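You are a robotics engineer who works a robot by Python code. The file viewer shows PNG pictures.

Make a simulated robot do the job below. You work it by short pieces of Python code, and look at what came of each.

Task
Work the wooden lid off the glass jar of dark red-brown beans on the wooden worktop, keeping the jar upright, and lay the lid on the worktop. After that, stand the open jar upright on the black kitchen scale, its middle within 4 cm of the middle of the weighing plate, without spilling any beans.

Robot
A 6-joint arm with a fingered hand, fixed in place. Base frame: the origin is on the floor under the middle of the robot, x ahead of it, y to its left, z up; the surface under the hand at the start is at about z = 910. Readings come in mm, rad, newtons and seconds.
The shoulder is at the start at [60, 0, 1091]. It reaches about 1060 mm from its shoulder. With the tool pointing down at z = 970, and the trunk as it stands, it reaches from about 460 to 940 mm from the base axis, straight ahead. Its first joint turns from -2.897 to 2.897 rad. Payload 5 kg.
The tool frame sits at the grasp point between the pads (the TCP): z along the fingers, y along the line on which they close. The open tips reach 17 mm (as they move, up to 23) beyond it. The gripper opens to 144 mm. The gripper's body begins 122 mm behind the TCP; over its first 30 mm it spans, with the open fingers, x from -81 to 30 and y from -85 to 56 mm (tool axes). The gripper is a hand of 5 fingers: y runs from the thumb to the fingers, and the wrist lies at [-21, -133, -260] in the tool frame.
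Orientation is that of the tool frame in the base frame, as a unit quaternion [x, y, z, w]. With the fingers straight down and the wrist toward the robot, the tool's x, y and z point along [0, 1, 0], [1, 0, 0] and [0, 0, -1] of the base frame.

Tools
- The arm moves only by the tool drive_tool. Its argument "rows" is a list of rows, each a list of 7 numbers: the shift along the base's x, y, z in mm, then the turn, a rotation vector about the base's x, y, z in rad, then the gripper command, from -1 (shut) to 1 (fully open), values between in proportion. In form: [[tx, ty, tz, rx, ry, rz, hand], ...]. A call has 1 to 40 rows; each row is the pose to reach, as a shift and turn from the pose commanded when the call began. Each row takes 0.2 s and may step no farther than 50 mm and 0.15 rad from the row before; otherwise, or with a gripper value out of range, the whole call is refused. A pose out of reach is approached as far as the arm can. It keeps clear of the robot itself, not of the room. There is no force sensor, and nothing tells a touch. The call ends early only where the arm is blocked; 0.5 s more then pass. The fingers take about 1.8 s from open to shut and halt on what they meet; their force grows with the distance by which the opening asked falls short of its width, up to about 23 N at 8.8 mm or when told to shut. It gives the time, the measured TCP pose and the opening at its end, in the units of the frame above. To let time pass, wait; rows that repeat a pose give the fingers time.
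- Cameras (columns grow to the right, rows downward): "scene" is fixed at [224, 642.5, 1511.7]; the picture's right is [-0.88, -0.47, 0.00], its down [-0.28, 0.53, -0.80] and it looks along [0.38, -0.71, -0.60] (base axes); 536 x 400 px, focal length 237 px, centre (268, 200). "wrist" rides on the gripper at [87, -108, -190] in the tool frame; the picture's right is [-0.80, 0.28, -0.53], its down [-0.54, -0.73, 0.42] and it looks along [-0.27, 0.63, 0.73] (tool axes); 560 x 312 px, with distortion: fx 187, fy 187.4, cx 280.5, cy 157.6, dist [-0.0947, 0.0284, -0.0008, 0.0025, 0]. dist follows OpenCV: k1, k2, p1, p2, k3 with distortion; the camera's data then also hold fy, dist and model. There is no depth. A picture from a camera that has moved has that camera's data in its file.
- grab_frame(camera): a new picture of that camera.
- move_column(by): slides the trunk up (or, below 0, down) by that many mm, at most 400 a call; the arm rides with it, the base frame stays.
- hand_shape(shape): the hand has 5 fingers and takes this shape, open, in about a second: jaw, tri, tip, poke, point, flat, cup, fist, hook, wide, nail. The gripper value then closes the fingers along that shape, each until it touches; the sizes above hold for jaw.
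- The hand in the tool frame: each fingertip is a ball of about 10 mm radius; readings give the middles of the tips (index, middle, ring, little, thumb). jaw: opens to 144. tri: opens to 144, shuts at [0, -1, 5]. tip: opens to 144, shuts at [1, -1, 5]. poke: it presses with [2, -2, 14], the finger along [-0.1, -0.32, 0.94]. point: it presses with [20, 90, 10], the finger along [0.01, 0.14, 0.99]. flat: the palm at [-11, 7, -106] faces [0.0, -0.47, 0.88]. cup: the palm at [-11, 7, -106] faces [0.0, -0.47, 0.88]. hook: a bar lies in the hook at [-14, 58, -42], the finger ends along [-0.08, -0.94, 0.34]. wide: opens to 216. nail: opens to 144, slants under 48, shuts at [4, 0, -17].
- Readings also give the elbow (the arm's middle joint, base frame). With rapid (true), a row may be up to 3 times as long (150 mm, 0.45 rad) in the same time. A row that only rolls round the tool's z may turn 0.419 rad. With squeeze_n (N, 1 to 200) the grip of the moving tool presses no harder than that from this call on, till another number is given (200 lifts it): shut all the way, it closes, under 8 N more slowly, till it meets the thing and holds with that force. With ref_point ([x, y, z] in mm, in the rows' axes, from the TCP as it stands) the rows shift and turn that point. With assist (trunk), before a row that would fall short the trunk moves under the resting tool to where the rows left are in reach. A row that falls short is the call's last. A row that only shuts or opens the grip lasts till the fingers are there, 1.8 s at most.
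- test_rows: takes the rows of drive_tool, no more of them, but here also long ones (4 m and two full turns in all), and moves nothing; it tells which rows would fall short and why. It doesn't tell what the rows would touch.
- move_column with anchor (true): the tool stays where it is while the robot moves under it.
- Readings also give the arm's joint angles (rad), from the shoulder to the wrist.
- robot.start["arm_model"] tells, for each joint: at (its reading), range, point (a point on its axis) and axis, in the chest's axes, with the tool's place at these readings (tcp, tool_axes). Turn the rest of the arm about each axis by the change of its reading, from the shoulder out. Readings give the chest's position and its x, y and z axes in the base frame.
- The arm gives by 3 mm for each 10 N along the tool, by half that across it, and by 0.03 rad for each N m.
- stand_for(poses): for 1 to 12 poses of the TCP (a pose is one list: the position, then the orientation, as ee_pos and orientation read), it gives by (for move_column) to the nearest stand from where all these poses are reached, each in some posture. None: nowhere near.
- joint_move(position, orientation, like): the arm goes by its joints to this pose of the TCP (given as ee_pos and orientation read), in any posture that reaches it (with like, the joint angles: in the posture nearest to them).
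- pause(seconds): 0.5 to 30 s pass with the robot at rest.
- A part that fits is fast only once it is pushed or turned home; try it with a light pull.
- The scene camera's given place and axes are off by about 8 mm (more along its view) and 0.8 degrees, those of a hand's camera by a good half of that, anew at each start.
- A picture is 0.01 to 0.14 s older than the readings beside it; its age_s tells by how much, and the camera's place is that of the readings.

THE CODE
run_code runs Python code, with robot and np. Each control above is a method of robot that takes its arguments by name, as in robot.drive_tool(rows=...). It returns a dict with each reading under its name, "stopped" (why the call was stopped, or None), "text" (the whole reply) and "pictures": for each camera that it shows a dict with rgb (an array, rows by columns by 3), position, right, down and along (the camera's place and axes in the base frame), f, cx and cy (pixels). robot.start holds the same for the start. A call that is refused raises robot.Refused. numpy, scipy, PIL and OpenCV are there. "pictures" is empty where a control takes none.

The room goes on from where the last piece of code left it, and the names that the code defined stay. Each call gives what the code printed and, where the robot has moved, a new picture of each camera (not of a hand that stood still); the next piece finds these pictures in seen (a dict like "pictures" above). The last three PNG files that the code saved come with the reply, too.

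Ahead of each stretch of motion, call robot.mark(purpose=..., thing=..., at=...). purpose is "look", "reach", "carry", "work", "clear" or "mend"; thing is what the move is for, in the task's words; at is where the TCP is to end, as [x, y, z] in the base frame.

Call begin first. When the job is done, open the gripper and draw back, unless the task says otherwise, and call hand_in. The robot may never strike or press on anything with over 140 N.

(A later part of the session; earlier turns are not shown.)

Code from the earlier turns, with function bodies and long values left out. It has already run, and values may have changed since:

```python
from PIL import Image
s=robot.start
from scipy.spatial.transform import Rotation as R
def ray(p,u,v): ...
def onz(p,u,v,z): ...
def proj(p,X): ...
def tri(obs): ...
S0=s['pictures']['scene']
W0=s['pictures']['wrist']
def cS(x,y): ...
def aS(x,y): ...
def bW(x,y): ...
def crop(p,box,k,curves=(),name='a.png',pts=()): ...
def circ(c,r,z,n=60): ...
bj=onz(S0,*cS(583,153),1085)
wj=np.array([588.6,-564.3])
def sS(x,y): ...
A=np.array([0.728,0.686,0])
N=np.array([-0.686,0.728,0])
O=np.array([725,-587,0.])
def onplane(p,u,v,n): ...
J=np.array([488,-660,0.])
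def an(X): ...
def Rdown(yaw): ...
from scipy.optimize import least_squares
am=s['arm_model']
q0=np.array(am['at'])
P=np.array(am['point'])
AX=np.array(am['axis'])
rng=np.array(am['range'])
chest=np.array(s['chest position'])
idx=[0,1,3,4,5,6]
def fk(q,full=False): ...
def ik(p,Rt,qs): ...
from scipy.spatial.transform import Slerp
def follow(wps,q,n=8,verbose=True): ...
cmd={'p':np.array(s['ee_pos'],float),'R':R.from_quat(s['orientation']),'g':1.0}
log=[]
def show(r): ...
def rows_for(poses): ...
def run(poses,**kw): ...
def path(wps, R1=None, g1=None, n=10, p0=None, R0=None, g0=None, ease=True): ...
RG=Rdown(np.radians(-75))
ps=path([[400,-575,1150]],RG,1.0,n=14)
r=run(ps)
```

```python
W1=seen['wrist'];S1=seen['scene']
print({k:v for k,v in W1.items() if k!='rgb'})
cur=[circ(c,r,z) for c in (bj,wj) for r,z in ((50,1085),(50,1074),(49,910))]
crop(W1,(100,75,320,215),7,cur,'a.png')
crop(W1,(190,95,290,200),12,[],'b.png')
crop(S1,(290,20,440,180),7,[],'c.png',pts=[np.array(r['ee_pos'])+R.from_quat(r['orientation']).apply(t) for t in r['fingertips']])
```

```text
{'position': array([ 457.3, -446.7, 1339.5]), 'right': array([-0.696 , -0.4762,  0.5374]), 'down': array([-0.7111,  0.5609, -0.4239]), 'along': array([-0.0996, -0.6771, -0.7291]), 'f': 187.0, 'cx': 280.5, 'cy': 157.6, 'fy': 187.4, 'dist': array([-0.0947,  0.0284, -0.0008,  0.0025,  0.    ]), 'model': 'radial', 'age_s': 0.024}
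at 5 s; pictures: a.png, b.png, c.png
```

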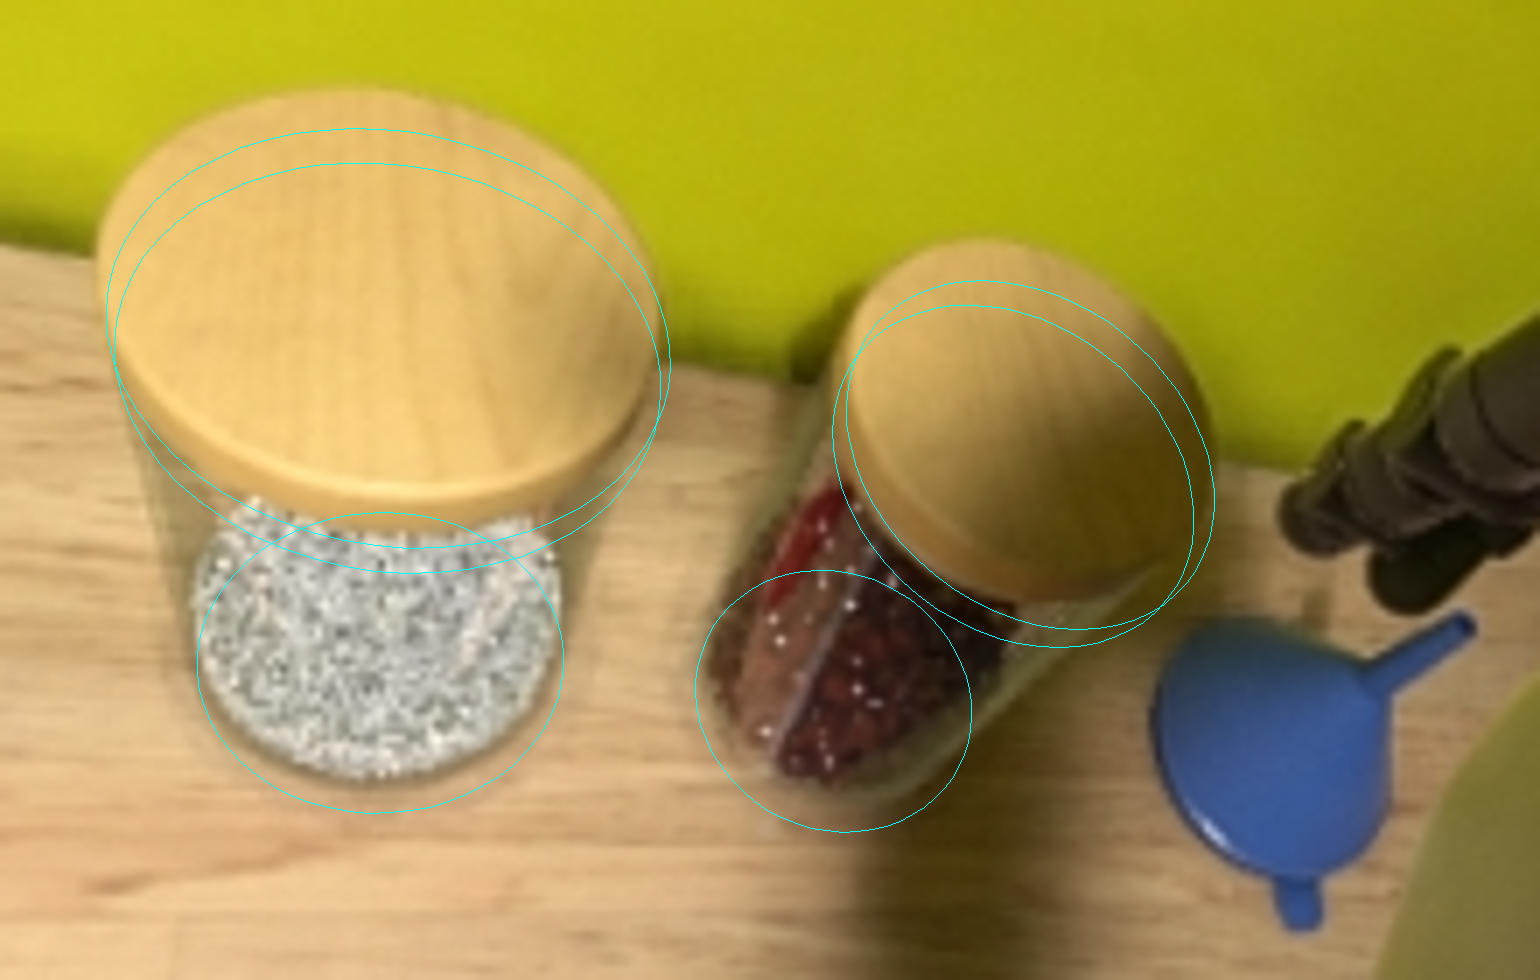

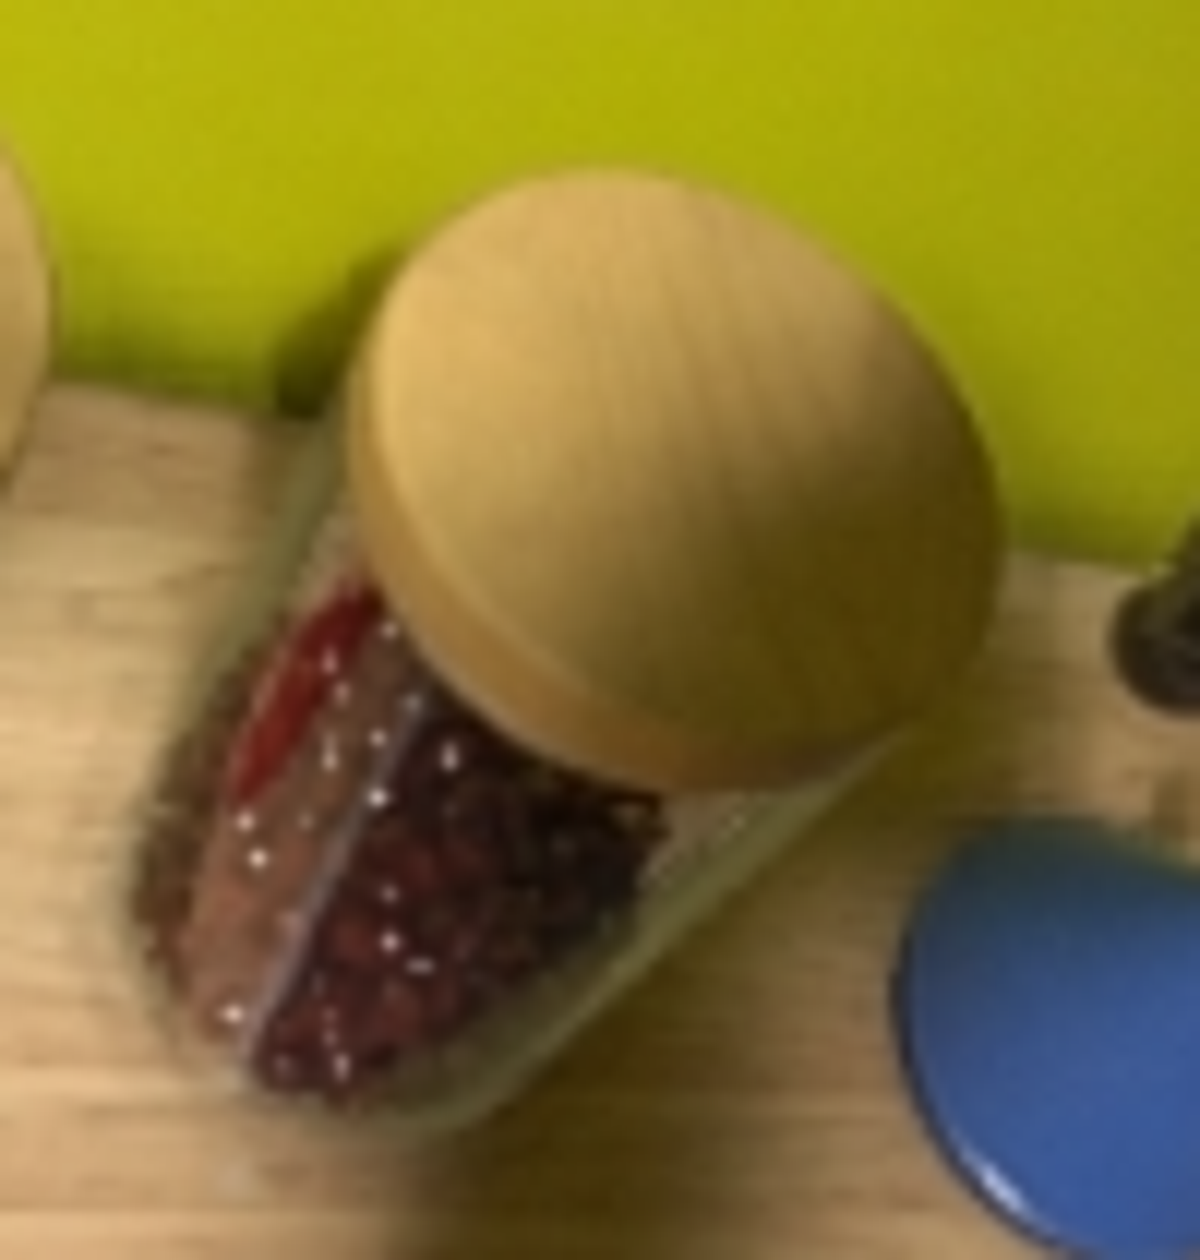

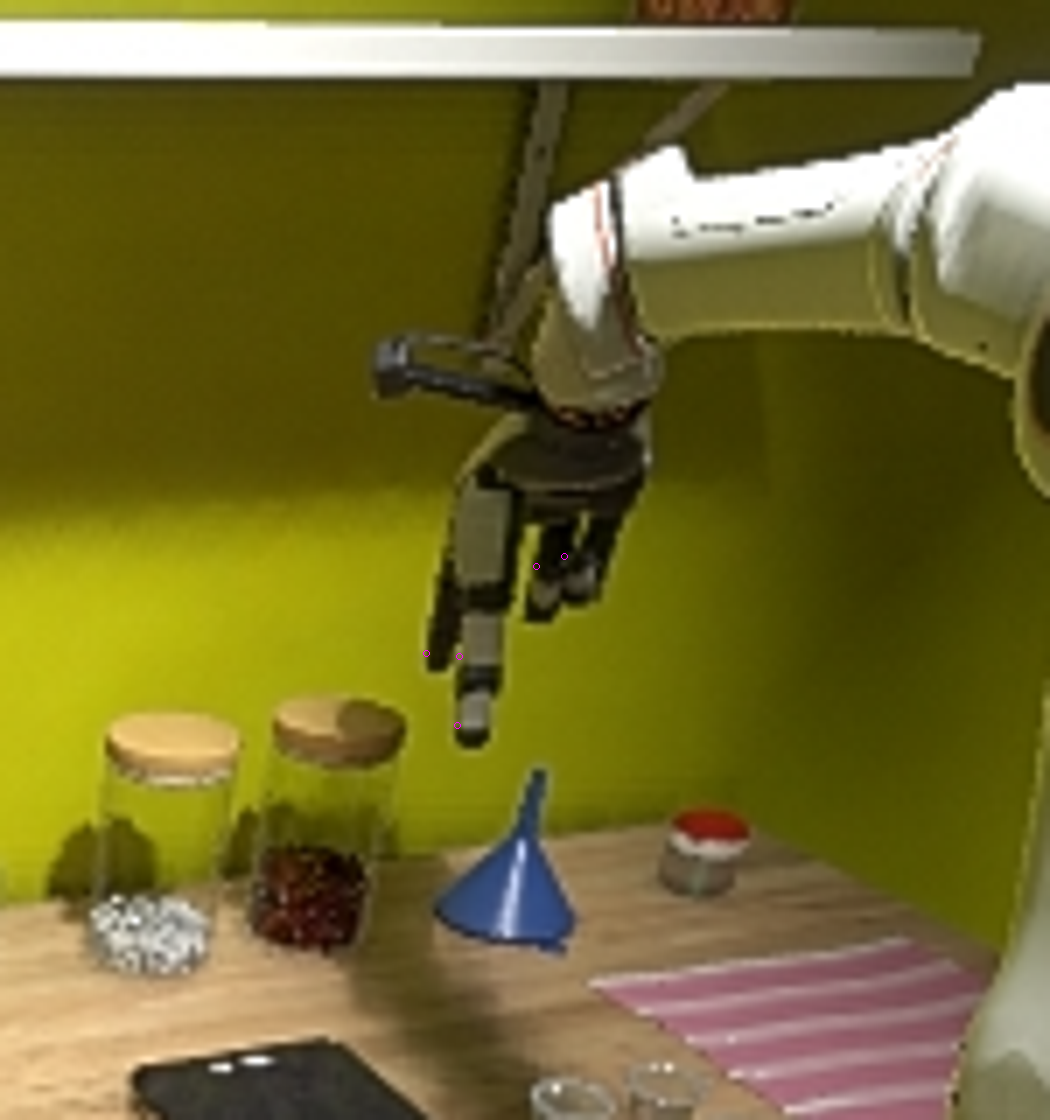

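```python
r1=log[-1]
def tips(r): return np.array(r['ee_pos'])+R.from_quat(r['orientation']).apply(r['fingertips'])
def ballcurve(p,c,rad=10):
    d=c-p['position'];d/=np.linalg.norm(d);u=np.cross(d,[0,0,1.]);u/=np.linalg.norm(u);v=np.cross(d,u);t=np.linspace(0,2*np.pi,30)
    return c+rad*(np.outer(np.cos(t),u)+np.outer(np.sin(t),v))
T1=tips(r1)
crop(W1,(270,125,330,175),20,[ballcurve(W1,t) for t in T1[:2]],'a.png')
crop(W1,(230,240,290,295),18,[ballcurve(W1,T1[4])],'b.png')
Image.fromarray(W1['rgb']).resize((1680,936),Image.LANCZOS).save('c.png')
```

```text
at 5 s; pictures: a.png, b.png, c.png
```

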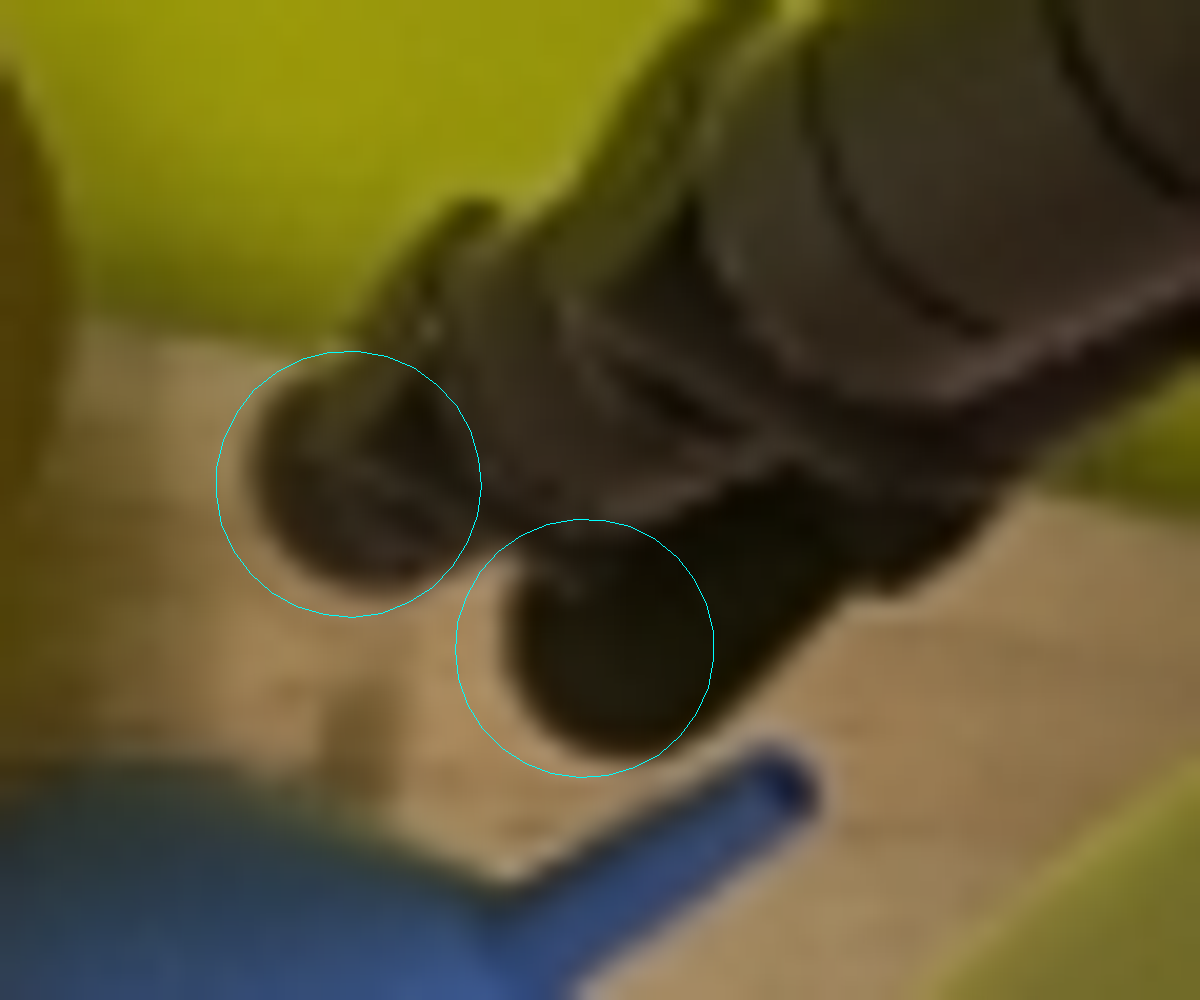

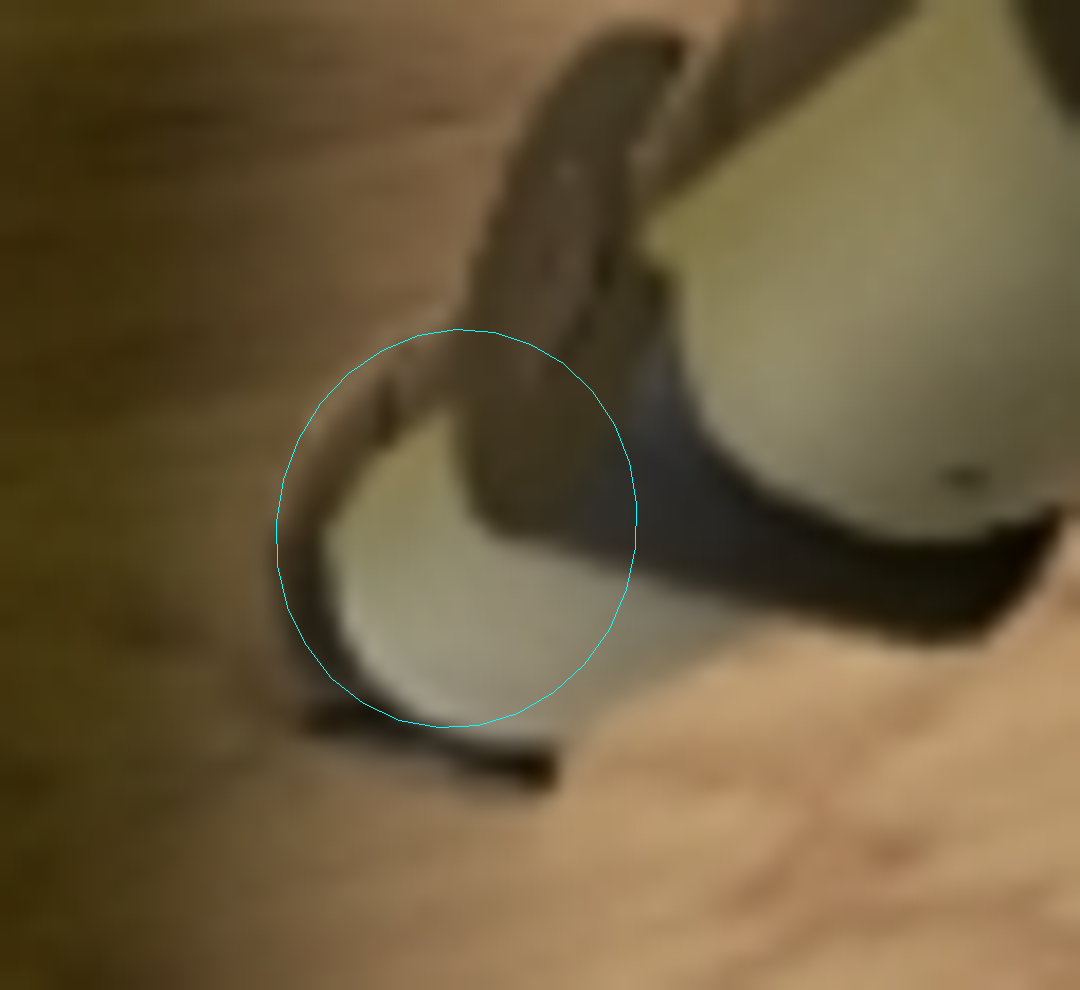

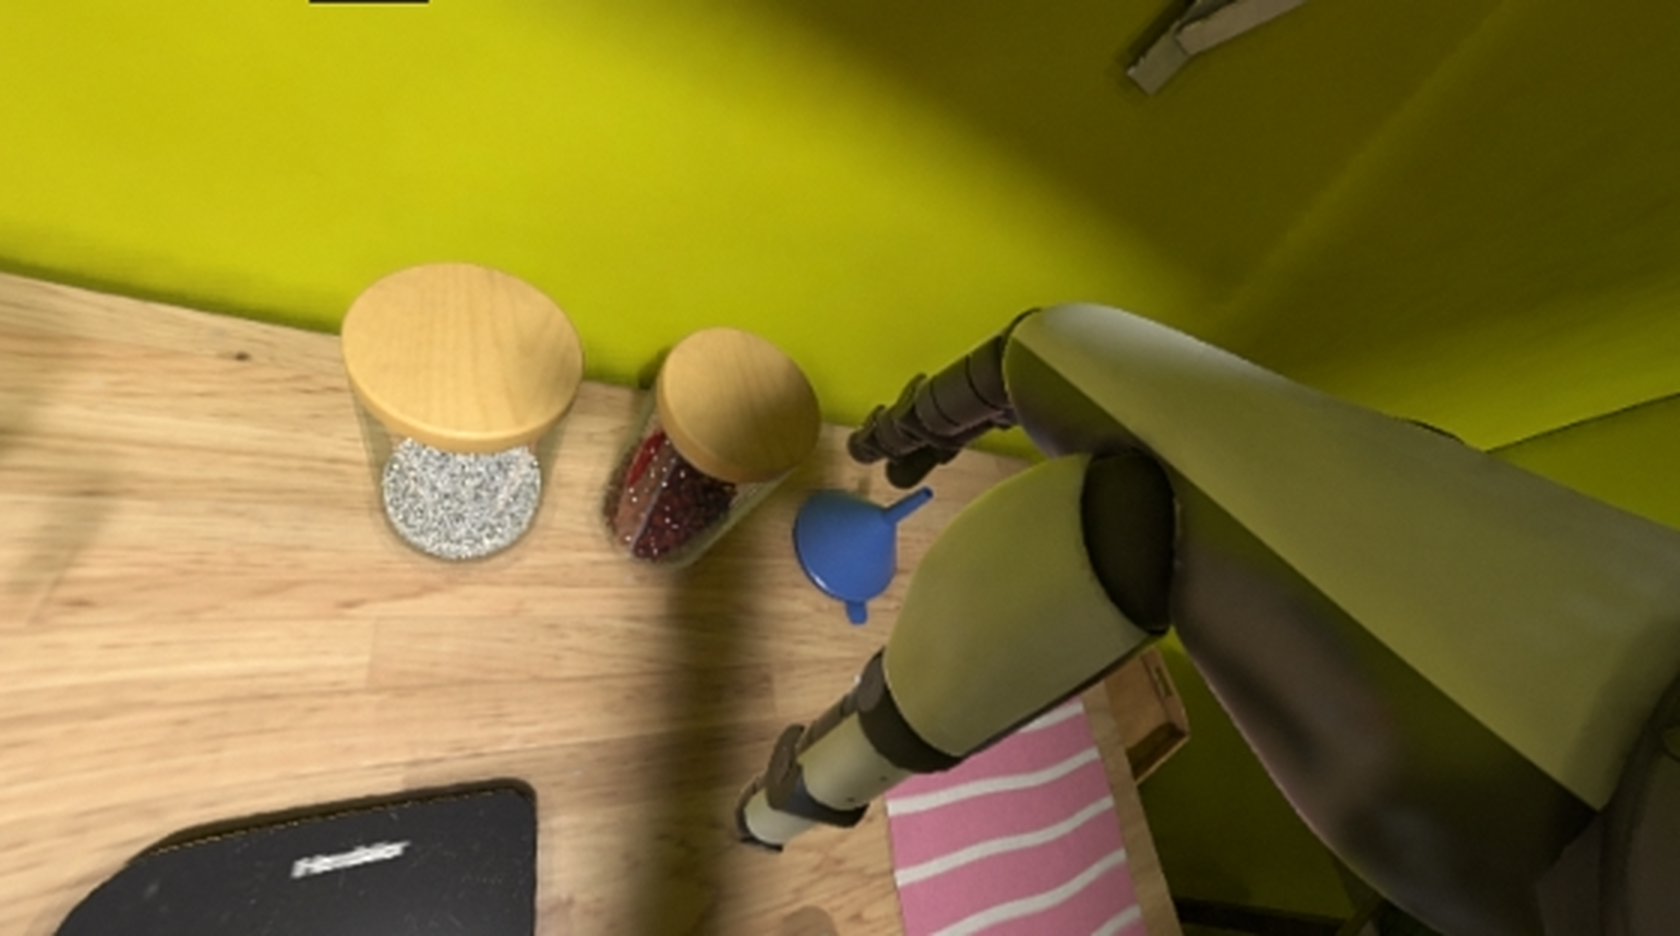

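```python
def adj(p,x):
    B=np.stack([p['right'],p['down'],p['along']],1)
    U,_,Vt=np.linalg.svd(B);B=U@Vt
    B2=B@R.from_rotvec(x[3:]).as_matrix()
    q=dict(p);q['position']=p['position']+B@x[:3];q['right'],q['down'],q['along']=B2.T;return q
def Z(box,k,pts): return np.array([(box[0]+x/k-0.5,box[1]+y/k-0.5) for x,y in pts])
def cres(p,uv,c,rad,z):
    C=proj(p,circ(c,rad,z,181));out=[]
    cen=C.mean(0)
    for q in uv:
        d=np.linalg.norm(C[:-1]-q,axis=1);i=d.argmin();t=C[i+1]-C[(i-1)%180];n=np.array([t[1],-t[0]]);n/=np.linalg.norm(n)
        if n@(C[i]-cen)<0:n=-n
        out.append(n@(q-C[i]))
    return np.array(out)
cams={'S0':(S0,'s'),'S1':(S1,'s'),'W0':(W0,'w'),'W1':(W1,'w')}
circobs=[ # cam, jar, level, pts, sigma
('W1',1,'top',Z((100,75),7,[(97,270),(130,185),(200,122),(350,87),(500,122),(600,200),(660,315),(250,467),(400,494),(550,457)]),0.5),
('W1',1,'low',Z((100,75),7,[(250,497),(400,533),(520,520),(600,470)]),0.7),
('W1',0,'top',Z((190,95),12,[(372,370),(420,255),(500,190),(615,167),(750,200),(880,305),(970,430),(1003,550),(420,525),(520,650),(650,735)]),0.5),
('W1',0,'low',Z((190,95),12,[(350,470),(400,620),(500,730),(600,778),(720,793),(800,785)]),0.5),
('W0',1,'top',Z((285,65),16,[(700,172),(800,205),(900,300),(965,430),(945,505),(850,505),(750,435),(680,330),(650,220)]),0.5),
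('W0',1,'low',Z((285,65),16,[(620,290),(660,400),(740,500),(840,560)]),0.7),
('S0',1,'top',Z((295,112),20,[(205,255),(270,205),(380,190),(500,205),(595,270),(400,330)]),0.5),
('S0',0,'top',Z((295,112),20,[(680,200),(740,158),(850,145),(980,165),(1070,228),(880,278)]),0.5),
('S0',1,'low',Z((295,112),20,[(300,360),(400,375),(500,368)]),0.7),
('S0',0,'low',Z((295,112),20,[(780,305),(880,322),(980,315)]),0.7),
('W1',1,'base',Z((100,75),7,[(210,725),(290,775),(380,790),(480,765),(545,705)]),1.5),
('W1',0,'base',Z((190,95),12,[(122,900),(150,1010),(230,1100),(350,1145),(440,1130)]),1.5),
]
ptobs={
'funneltip':[('S0',cS(925,240)),('W1',bW(927,493))],
'bracket':[('S0',sS(1025,440)),('W0',bW(1364,368)),('W1',bW(1139,82))],
'logo':[('S0',cS(415,743)),('W0',bW(798,313)),('W1',bW(350,859))],
'sfr':[('S0',cS(565,703)),('W0',bW(829,373)),('W1',bW(527,792))],
'disp':[('S0',cS(652,975)),('W0',bW(661,305))],'btn':[('S0',cS(781,941)),('W0',bW(676,348))],
'redlid':[('S0',cS(1218,335)),('W0',bW(1119,694))],'cloth2':[('S0',aS(1275,447)),('W0',bW(699,643))],
'cup1':[('S0',cS(975,805)),('W0',bW(760,447))],'cup4':[('S0',cS(1278,872)),('W0',bW(714,531))],
'ftab':[('S0',cS(958,548)),('W1',bW(857,620))]}
known=[('W1',T1[0],Z((270,125),20,[(368,470)])[0],0.8),('W1',T1[1],Z((270,125),20,[(620,640)])[0],0.8),('W1',T1[4],Z((230,240),18,[(455,550)])[0],1.5),
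('S1',T1[4],Z((290,20),7,[(472,730)])[0],0.6),('S1',T1[0],Z((290,20),7,[(438,658)])[0],0.6)]
def solve():
    names=list(ptobs)
    x0=np.r_[np.zeros(12),488,-668,590,-570,1090,12,50,910,np.concatenate([tri([(cams[c][0],*uv) for c,uv in ptobs[n]])[0] for n in names])]
    def f(x,pr=False):
        C={k:adj(p,x[:6] if t=='s' else x[6:12]) for k,(p,t) in cams.items()}
        res=[x[:3]/[5,5,8],x[3:6]/0.009,x[6:9]/3,x[9:12]/0.005,[(x[19]-910)/3]]
        for c,j,l,uv,sg in circobs:
            z={'top':x[16],'low':x[16]-x[17],'base':x[19]}[l]
            e=cres(C[c],uv,x[12+2*j:14+2*j],x[18]-(1.5 if l=='base' else 0),z);res.append(e/sg)
            if pr:print(c,j,l,e.round(1))
        for i,n in enumerate(names):
            for c,uv in ptobs[n]:
                e=proj(C[c],x[20+3*i:23+3*i])[0]-uv;res.append(e/0.8)
                if pr:print(n,c,e.round(1),x[20+3*i:23+3*i].round())
        for c,X,uv,sg in known:
            e=proj(C[c],X)[0]-uv;res.append(e/sg)
            if pr:print('known',c,e.round(1))
        return np.concatenate(res)
    o=least_squares(f,x0,loss='soft_l1',x_scale=np.r_[[1,1,1,.002,.002,.002]*2,np.ones(len(x0)-12)],diff_step=None)
    f(o.x,True);sd=np.sqrt(np.diag(np.linalg.inv(o.jac.T@o.jac)))
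    print(o.x[:12].round(4));print(o.x[12:20].round(1),sd[12:20].round(1));return o.x
X=solve()
```

```text
W1 1 top [ 0.  -0.8 -0.2  0.4  0.  -1.   0.1  0.6 -0.7 -1.9]
W1 1 low [-0.4 -0.4  0.4  0.3]
W1 0 top [ 0.3 -0.4  0.1  0.5  0.6 -0.5 -0.2  0.4 -0.5 -0.3  0.4]
W1 0 low [-0.4  0.3  0.8  0.3 -0.5 -0.3]
W0 1 top [ 0.5  1.   1.   0.5 -0.4  0.8  1.2  0.7  0.4]
W0 1 low [-0.5  0.1  0.5  0.4]
S0 1 top [0.4 0.  0.2 0.2 0.1 0.4]
S0 0 top [ 0.6 -0.   0.1  0.   0.1  0.6]
S0 1 low [-0.3 -0.2 -0.3]
S0 0 low [-0.2 -0.1 -0.3]
W1 1 base [1.9 0.5 0.3 0.6 1.1]
W1 0 base [-0.5 -0.1  0.5  1.   0.6]
funneltip S0 [ 0.4 -0.2] [ 355. -780. 1035.]
funneltip W1 [-0.2 -0. ] [ 355. -780. 1035.]
bracket S0 [-0.2 -0.6] [ 469. -864. 1302.]
bracket W0 [-0.1  0.1] [ 469. -864. 1302.]
bracket W1 [-0.   0.1] [ 469. -864. 1302.]
logo S0 [-0.3  0.1] [ 469. -394.  926.]
logo W0 [-0.2 -0.6] [ 469. -394.  926.]
logo W1 [ 0.2 -0. ] [ 469. -394.  926.]
sfr S0 [-0.2  0.8] [ 423. -465.  918.]
sfr W0 [ 0.2 -0.5] [ 423. -465.  918.]
sfr W1 [0.2 0. ] [ 423. -465.  918.]
disp S0 [-0.2 -0.5] [ 341. -272.  928.]
disp W0 [-0.3  0.2] [ 341. -272.  928.]
btn S0 [-0.1 -0.1] [ 303. -311.  930.]
btn W0 [-0.1  0.1] [ 303. -311.  930.]
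redlid S0 [-0.  -0.1] [ 223. -939.  957.]
redlid W0 [-0.1  0. ] [ 223. -939.  957.]
cloth2 S0 [-0.4 -0.5] [  66. -467.  910.]
cloth2 W0 [-0.2  0.2] [  66. -467.  910.]
cup1 S0 [0.2 0.3] [ 255. -432.  936.]
cup1 W0 [ 0.2 -0.1] [ 255. -432.  936.]
cup4 S0 [0. 0.] [ 147. -431.  939.]
cup4 W0 [ 0. -0.] [ 147. -431.  939.]
ftab S0 [ 0.1 -0. ] [ 303. -727.  910.]
ftab W1 [-0. -0.] [ 303. -727.  910.]
known W1 [-0.1  0.3]
known W1 [-0.8  0.1]
known W1 [ 1.3 -1.1]
known S1 [-0.2  0. ]
known S1 [0.1 0. ]
[-1.8900e+00 -8.2910e-01  6.1383e+00  2.6000e-03 -2.5000e-03 -3.4000e-03
 -5.9850e-01  1.4203e+00  1.4298e+00  3.4000e-03 -2.6000e-03  2.6000e-03]
[ 496.8 -667.3  596.4 -567.4 1087.6   15.1   49.5  907.8] [1.1 1.7 1.7 1.7 1.8 1.  0.5 3.5]
at 5 s; pictures: none, as the robot has not moved
```

```python
robot.mark(purpose='reach',thing='wooden lid of the jar of dark red-brown beans',at=[497,-667,1090])
ps=path([[490,-660,1150],[497,-667,1120]],RG,0.72,n=7)
r2=run(ps)
```

```text
{'stopped': None, 'clock': 6.7, 'ee_pos': [495.7, -665.3, 1122.2], 'orientation': [0.992, 0.129, -0.002, 0.0], 'opening': 124.8, 'fingertips': [[12.1, 71.2, 8.4], [-13.2, 71.1, 5.0], [-35.1, -8.7, -79.3], [-52.4, -12.4, -87.4], [0.4, -72.3, 4.8]], 'joint angles': [0.955, 0.672, 0.0, 0.897, -0.572, 1.141, 0.127]}
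at 7 s; pictures: scene, wrist
```

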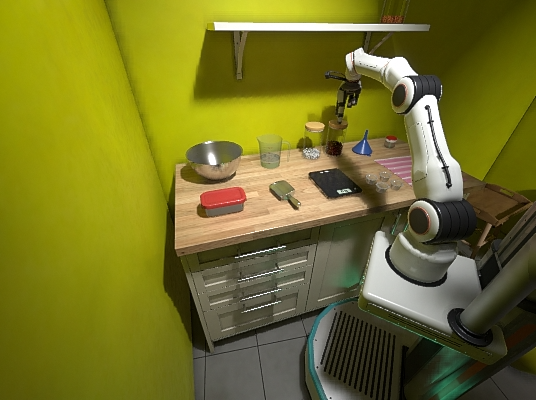

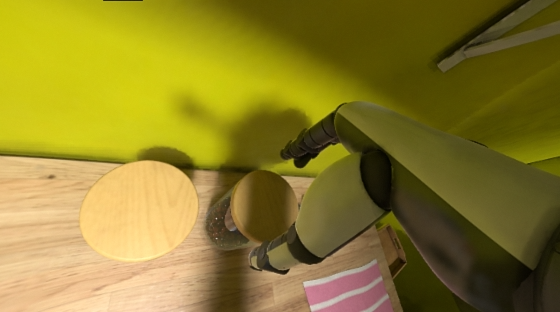

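```python
W2=seen['wrist'];S2=seen['scene']
def CW(p): return adj(p,X[6:12])
def CS(p): return adj(p,X[:6])
def jarc(c,dz=0): return [circ(c,X[18],X[16]+dz),circ(c,X[18],X[16]-X[17]+dz),circ(c,X[18]-1.5,X[19]+dz)]
T2=tips(r2)
crop(CW(W2),(195,135,325,285),8,jarc(X[12:14])+[ballcurve(CW(W2),t) for t in T2[[0,1,4]]],'a.png')
crop(CW(W2),(70,145,210,275),8,jarc(X[14:16]),'b.png')
crop(CS(S2),(300,80,380,165),12,jarc(X[12:14])+[ballcurve(CS(S2),t) for t in T2[[0,1,4]]],'c.png')
```

```text
at 7 s; pictures: a.png, b.png, c.png
```

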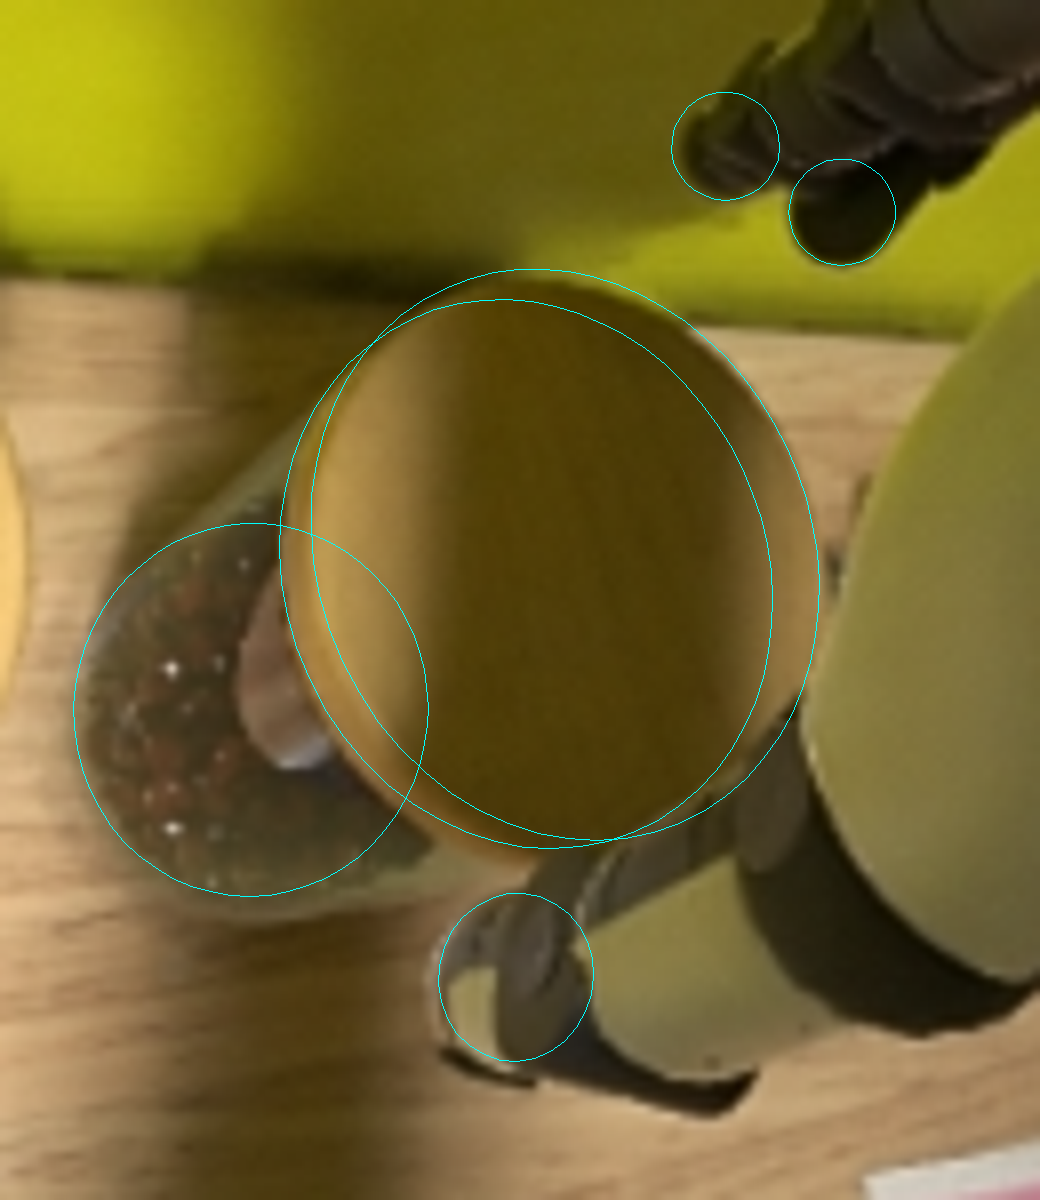

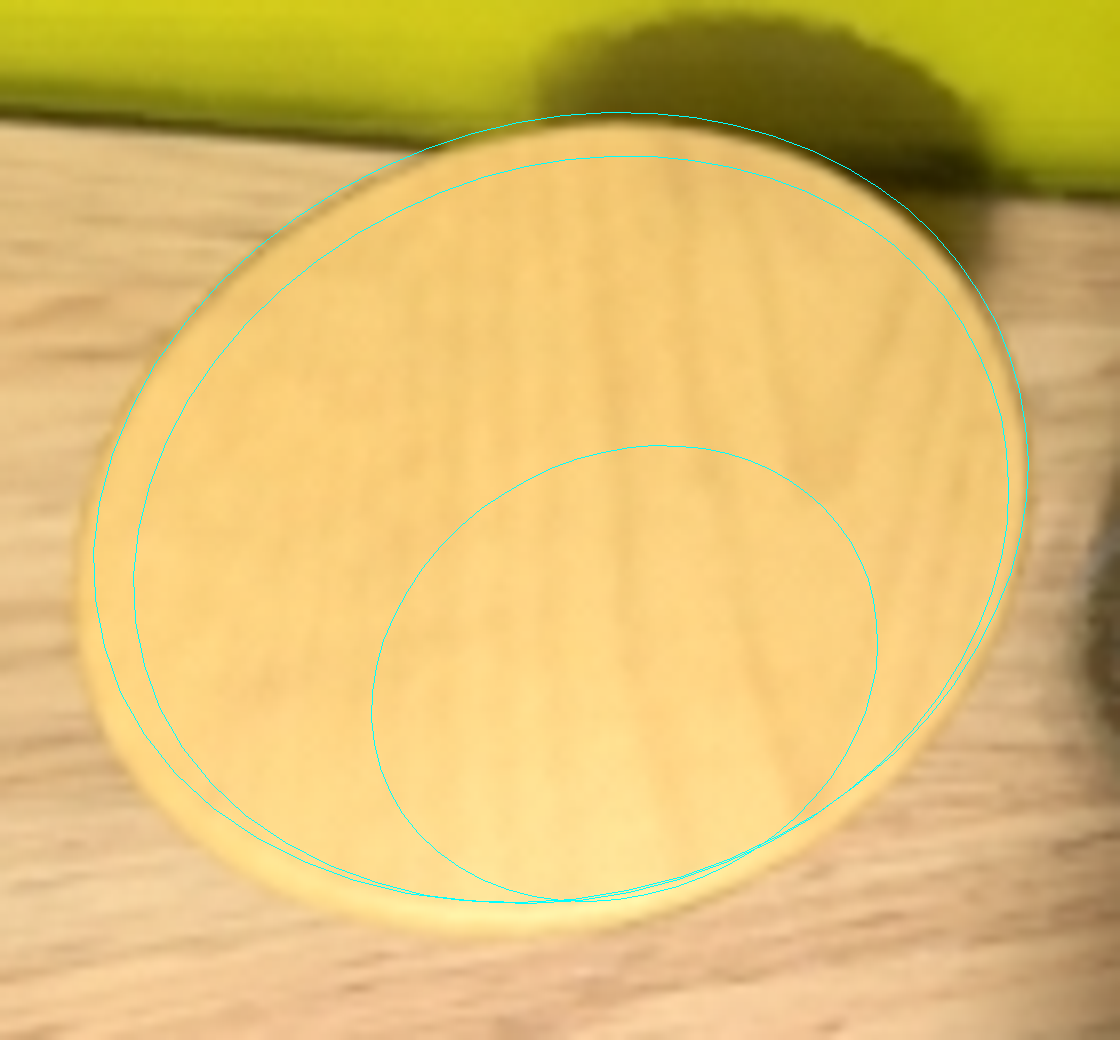

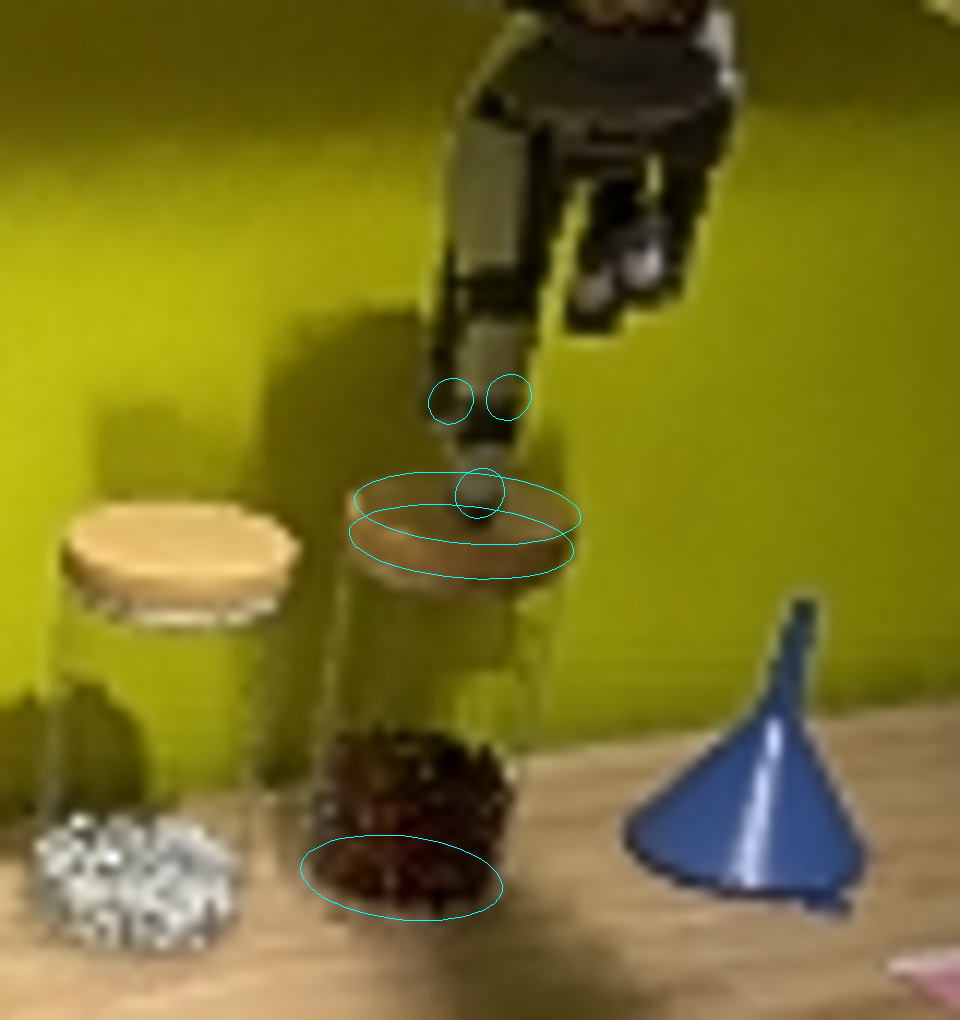

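```python
g=robot.grab_frame(camera='wrist');show(g)
W2b=g['pictures']['wrist'];print({k:v for k,v in W2b.items() if k!='rgb'});print({k:v for k,v in W2.items() if k!='rgb'})
print(np.abs(W2b['rgb'].astype(float)-W2['rgb']).mean())
crop(CW(W2b),(195,135,325,285),8,jarc(X[12:14]),'a.png')
crop(CW(W2b),(70,145,210,275),8,jarc(X[14:16]),'b.png')
crop(CW(W2b),(420,30,480,90),12,[],'c.png')
```

```text
{'stopped': None}
{'position': array([ 553.3, -536.9, 1311.6]), 'right': array([-0.6963, -0.4766,  0.5366]), 'down': array([-0.7104,  0.5643, -0.4206]), 'along': array([-0.1024, -0.6741, -0.7316]), 'f': 187.0, 'cx': 280.5, 'cy': 157.6, 'fy': 187.4, 'dist': array([-0.0947,  0.0284, -0.0008,  0.0025,  0.    ]), 'model': 'radial', 'age_s': 0.023}
{'position': array([ 553.3, -536.9, 1311.6]), 'right': array([-0.6963, -0.4766,  0.5366]), 'down': array([-0.7104,  0.5643, -0.4206]), 'along': array([-0.1024, -0.6741, -0.7316]), 'f': 187.0, 'cx': 280.5, 'cy': 157.6, 'fy': 187.4, 'dist': array([-0.0947,  0.0284, -0.0008,  0.0025,  0.    ]), 'model': 'radial', 'age_s': 0.023}
2.991989087301587
at 7 s; pictures: a.png, b.png, c.png
```

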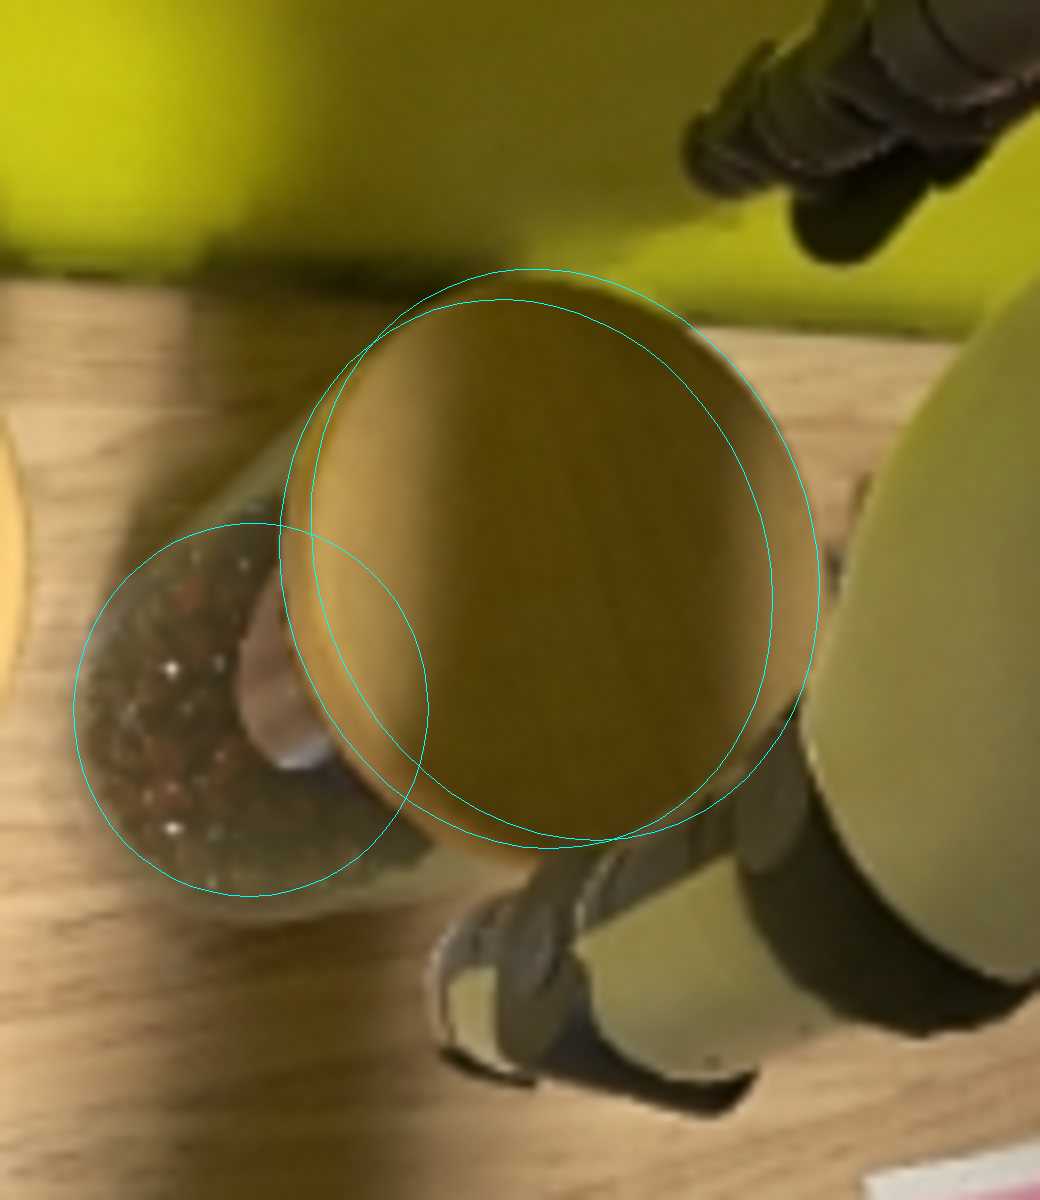

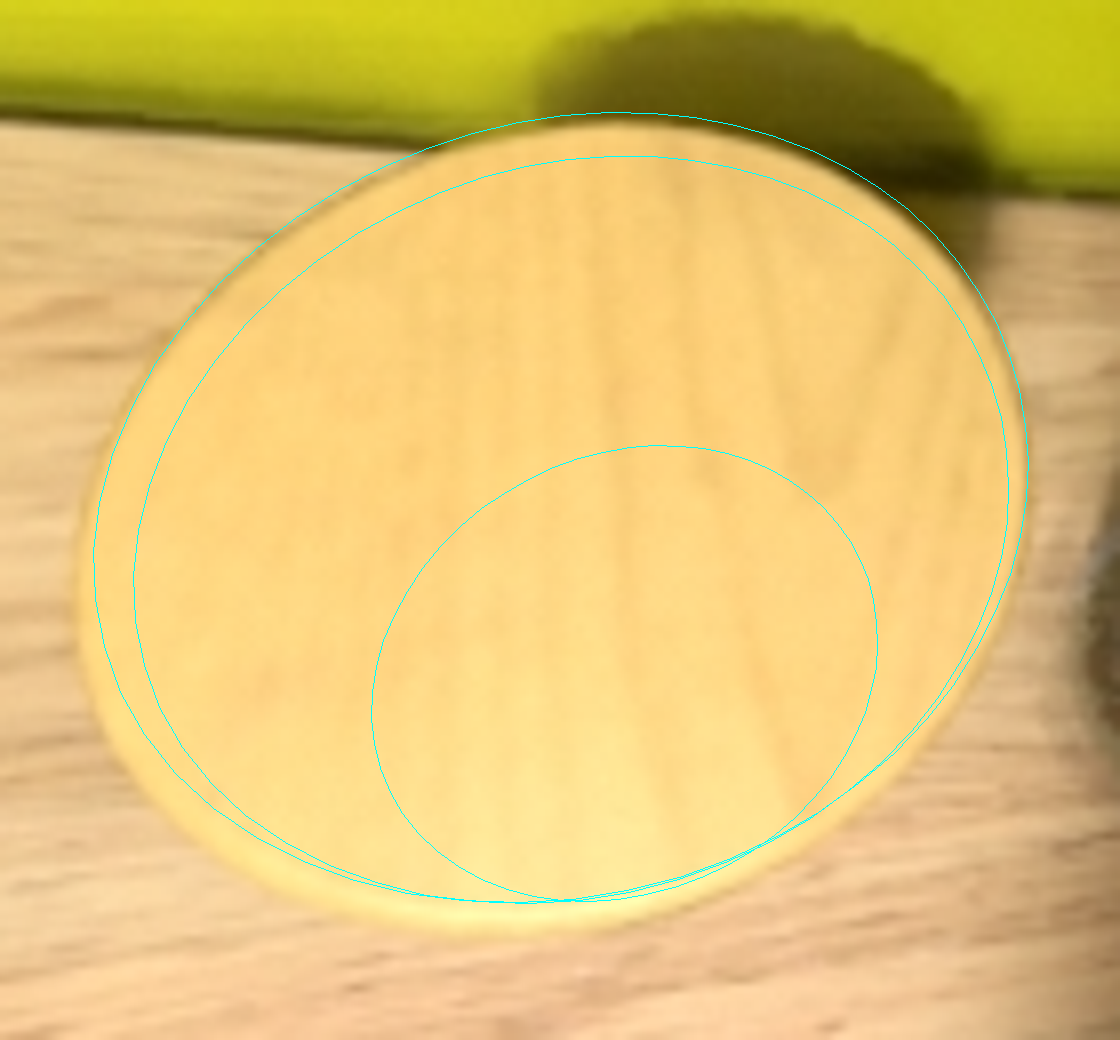

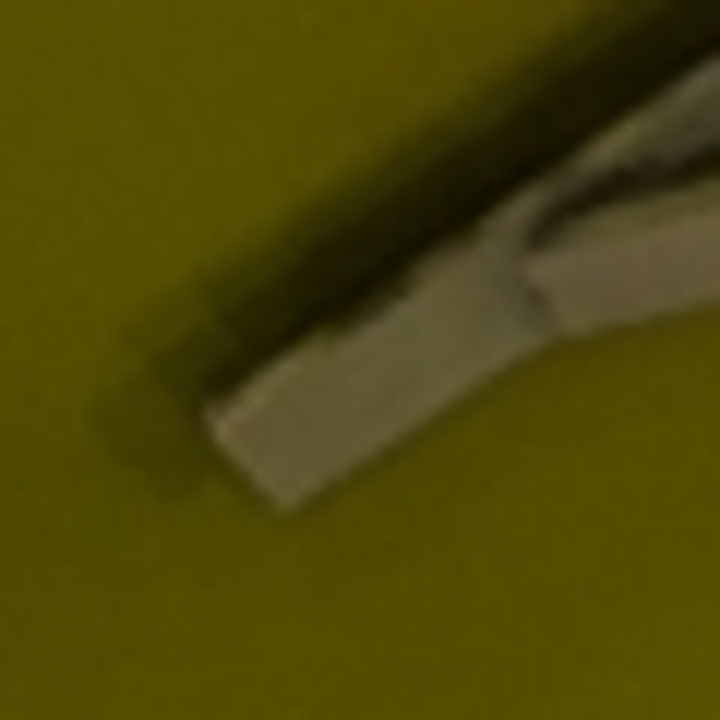

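```python
cams['W2']=(W2b,'w');cams['S2']=(S2,'s')
circobs+=[('W2',1,'top',Z((70,145),8,[(75,600),(110,440),(200,305),(400,170),(630,122),(850,180),(980,310),(1032,480),(985,670),(850,815),(680,905),(490,940),(300,900),(140,785)]),0.5),
('W2',0,'top',Z((195,135),8,[(520,277),(620,295),(700,340),(770,425),(822,590),(420,312)]),0.5),
('W2',0,'low',Z((195,135),8,[(283,560),(300,680),(370,795),(450,850),(520,866)]),0.6),
('W2',0,'base',Z((195,135),8,[(75,720),(100,830),(170,900),(260,925)]),1.5)]
ptobs['bracket'].append(('W2',Z((420,30),12,[(245,462)])[0]))
known+=[('W2',T2[0],Z((195,135),8,[(728,150)])[0],0.8),('W2',T2[1],Z((195,135),8,[(842,213)])[0],0.8),('W2',T2[4],Z((195,135),8,[(513,983)])[0],1.5),('S2',T2[4],Z((300,80),12,[(478,500)])[0],0.6)]
X=solve()
```

```text
W1 1 top [-0.4 -1.3 -0.5  0.2 -0.1 -1.2 -0.2  0.2 -1.1 -2.3]
W1 1 low [-0.8 -0.8  0.1 -0. ]
W1 0 top [ 0.1 -0.5 -0.1  0.5  0.6 -0.5 -0.3  0.3 -0.6 -0.5  0.2]
W1 0 low [-0.6  0.1  0.5  0.1 -0.7 -0.6]
W0 1 top [ 0.5  1.   0.9  0.3 -0.5  0.9  1.5  1.   0.7]
W0 1 low [-0.2  0.4  0.8  0.6]
S0 1 top [ 0.7  0.1  0.2  0.1 -0.2  0.5]
S0 0 top [ 0.6 -0.1  0.1  0.   0.3  0.7]
S0 1 low [-0.1 -0.1 -0.2]
S0 0 low [-0.1  0.  -0.1]
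W1 1 base [ 1.  -0.4 -0.5  0.2  1.1]
W1 0 base [-1.2 -1.  -0.4  0.3  0.2]
W2 1 top [-0.  -0.   0.2 -0.   0.4  0.4 -0.3  0.2  0.6 -0.2 -0.1  0.6  0.1  0.1]
W2 0 top [ 0.3 -0.   0.1 -0.3 -0.2  0.1]
W2 0 low [-0.6  0.2  0.8  0.8  0.1]
W2 0 base [-1.  -0.2  0.7  2. ]
funneltip S0 [ 0.2 -0.1] [ 355. -779. 1036.]
funneltip W1 [-0.1 -0. ] [ 355. -779. 1036.]
bracket S0 [-0.4 -0.2] [ 468. -860. 1302.]
bracket W0 [-0.7  0.1] [ 468. -860. 1302.]
bracket W1 [0.7 0.5] [ 468. -860. 1302.]
bracket W2 [-0.1 -0.5] [ 468. -860. 1302.]
logo S0 [-0.1  0.2] [ 467. -396.  927.]
logo W0 [ 0.2 -0.1] [ 467. -396.  927.]
logo W1 [0.1 0. ] [ 467. -396.  927.]
sfr S0 [-0.1  0.8] [ 422. -466.  920.]
sfr W0 [ 0.5 -0.2] [ 422. -466.  920.]
sfr W1 [0.1 0.1] [ 422. -466.  920.]
disp S0 [-0.2 -0.3] [ 341. -273.  929.]
disp W0 [-0.2  0.1] [ 341. -273.  929.]
btn S0 [0. 0.] [ 303. -312.  931.]
btn W0 [ 0. -0.] [ 303. -312.  931.]
redlid S0 [-0.1 -0.2] [ 223. -934.  961.]
redlid W0 [-0.1  0.1] [ 223. -934.  961.]
cloth2 S0 [-0.4 -0.5] [  67. -468.  912.]
cloth2 W0 [-0.2  0.2] [  67. -468.  912.]
cup1 S0 [0.2 0.4] [ 254. -433.  937.]
cup1 W0 [ 0.2 -0.2] [ 254. -433.  937.]
cup4 S0 [0.1 0.1] [ 148. -431.  941.]
cup4 W0 [ 0. -0.] [ 148. -431.  941.]
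ftab S0 [-0.  0.] [ 303. -728.  912.]
ftab W1 [0. 0.] [ 303. -728.  912.]
known W1 [0.  0.2]
known W1 [-0.7  0. ]
known W1 [ 0.8 -0.3]
known S1 [-0.4  0.3]
known S1 [-0.1  0.3]
known W2 [-0.2 -0.6]
known W2 [ 0.1 -0.1]
known W2 [ 0.1 -0.3]
known S2 [-0.1 -0.3]
[-4.1120e-01 -1.0708e+00  9.9571e+00  4.5000e-03 -2.1000e-03 -3.2000e-03
 -1.2890e+00  2.4176e+00  3.2671e+00  6.4000e-03 -2.0000e-04 -9.0000e-04]
[ 495.7 -664.3  593.  -565.8 1090.5   14.8   48.9  911.2] [0.7 1.1 0.7 1.1 1.4 0.9 0.2 2.7]
at 7 s; pictures: none, as the robot has not moved
```

```python
robot.mark(purpose='reach',thing='wooden lid of the jar of dark red-brown beans',at=[496,-664.5,1089])
r3=run(path([[496.2,-664.8,1088]],RG,0.62,n=5))
print(tips(r3).round(1))
if abs(r3['ee_pos'][2]-1089)<2.0 and np.hypot(r3['ee_pos'][0]-495.7,r3['ee_pos'][1]+664.3)<3:
    r3=run([(cmd['p'],RG,-1)])
    print(tips(r3).round(1))
```

```text
{'stopped': None, 'clock': 8.2, 'ee_pos': [496.4, -664.5, 1087.8], 'orientation': [0.992, 0.129, -0.002, 0.001], 'opening': 118.4, 'fingertips': [[12.8, 71.2, 5.5], [-13.9, 68.1, 4.5], [-34.9, -9.7, -77.7], [-52.4, -12.4, -87.4], [-0.5, -69.8, 4.0]], 'joint angles': [0.953, 0.658, 0.0, 1.002, -0.559, 1.033, 0.194]}
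[[ 527.  -730.1 1082.4]
 [ 500.4 -733.9 1083.5]
 [ 460.5 -663.9 1165.6]
 [ 442.9 -665.7 1175.4]
 [ 478.  -597.2 1083.7]]
{'stopped': None, 'clock': 10.4, 'ee_pos': [496.2, -664.8, 1087.7], 'orientation': [0.992, 0.129, -0.002, 0.001], 'opening': 91.3, 'fingertips': [[12.9, 56.3, 6.2], [-12.0, 58.3, 5.3], [-34.7, -8.6, -90.7], [-51.9, -9.1, -98.5], [-0.4, -55.4, 4.2]], 'joint angles': [0.955, 0.66, 0.0, 0.998, -0.557, 1.035, 0.188]}
[[ 523.  -715.9 1081.5]
 [ 499.5 -724.2 1082.5]
 [ 460.8 -665.1 1178.5]
 [ 444.1 -669.  1186.4]
 [ 481.6 -611.4 1083.4]]
at 10 s; pictures: scene, wrist
```

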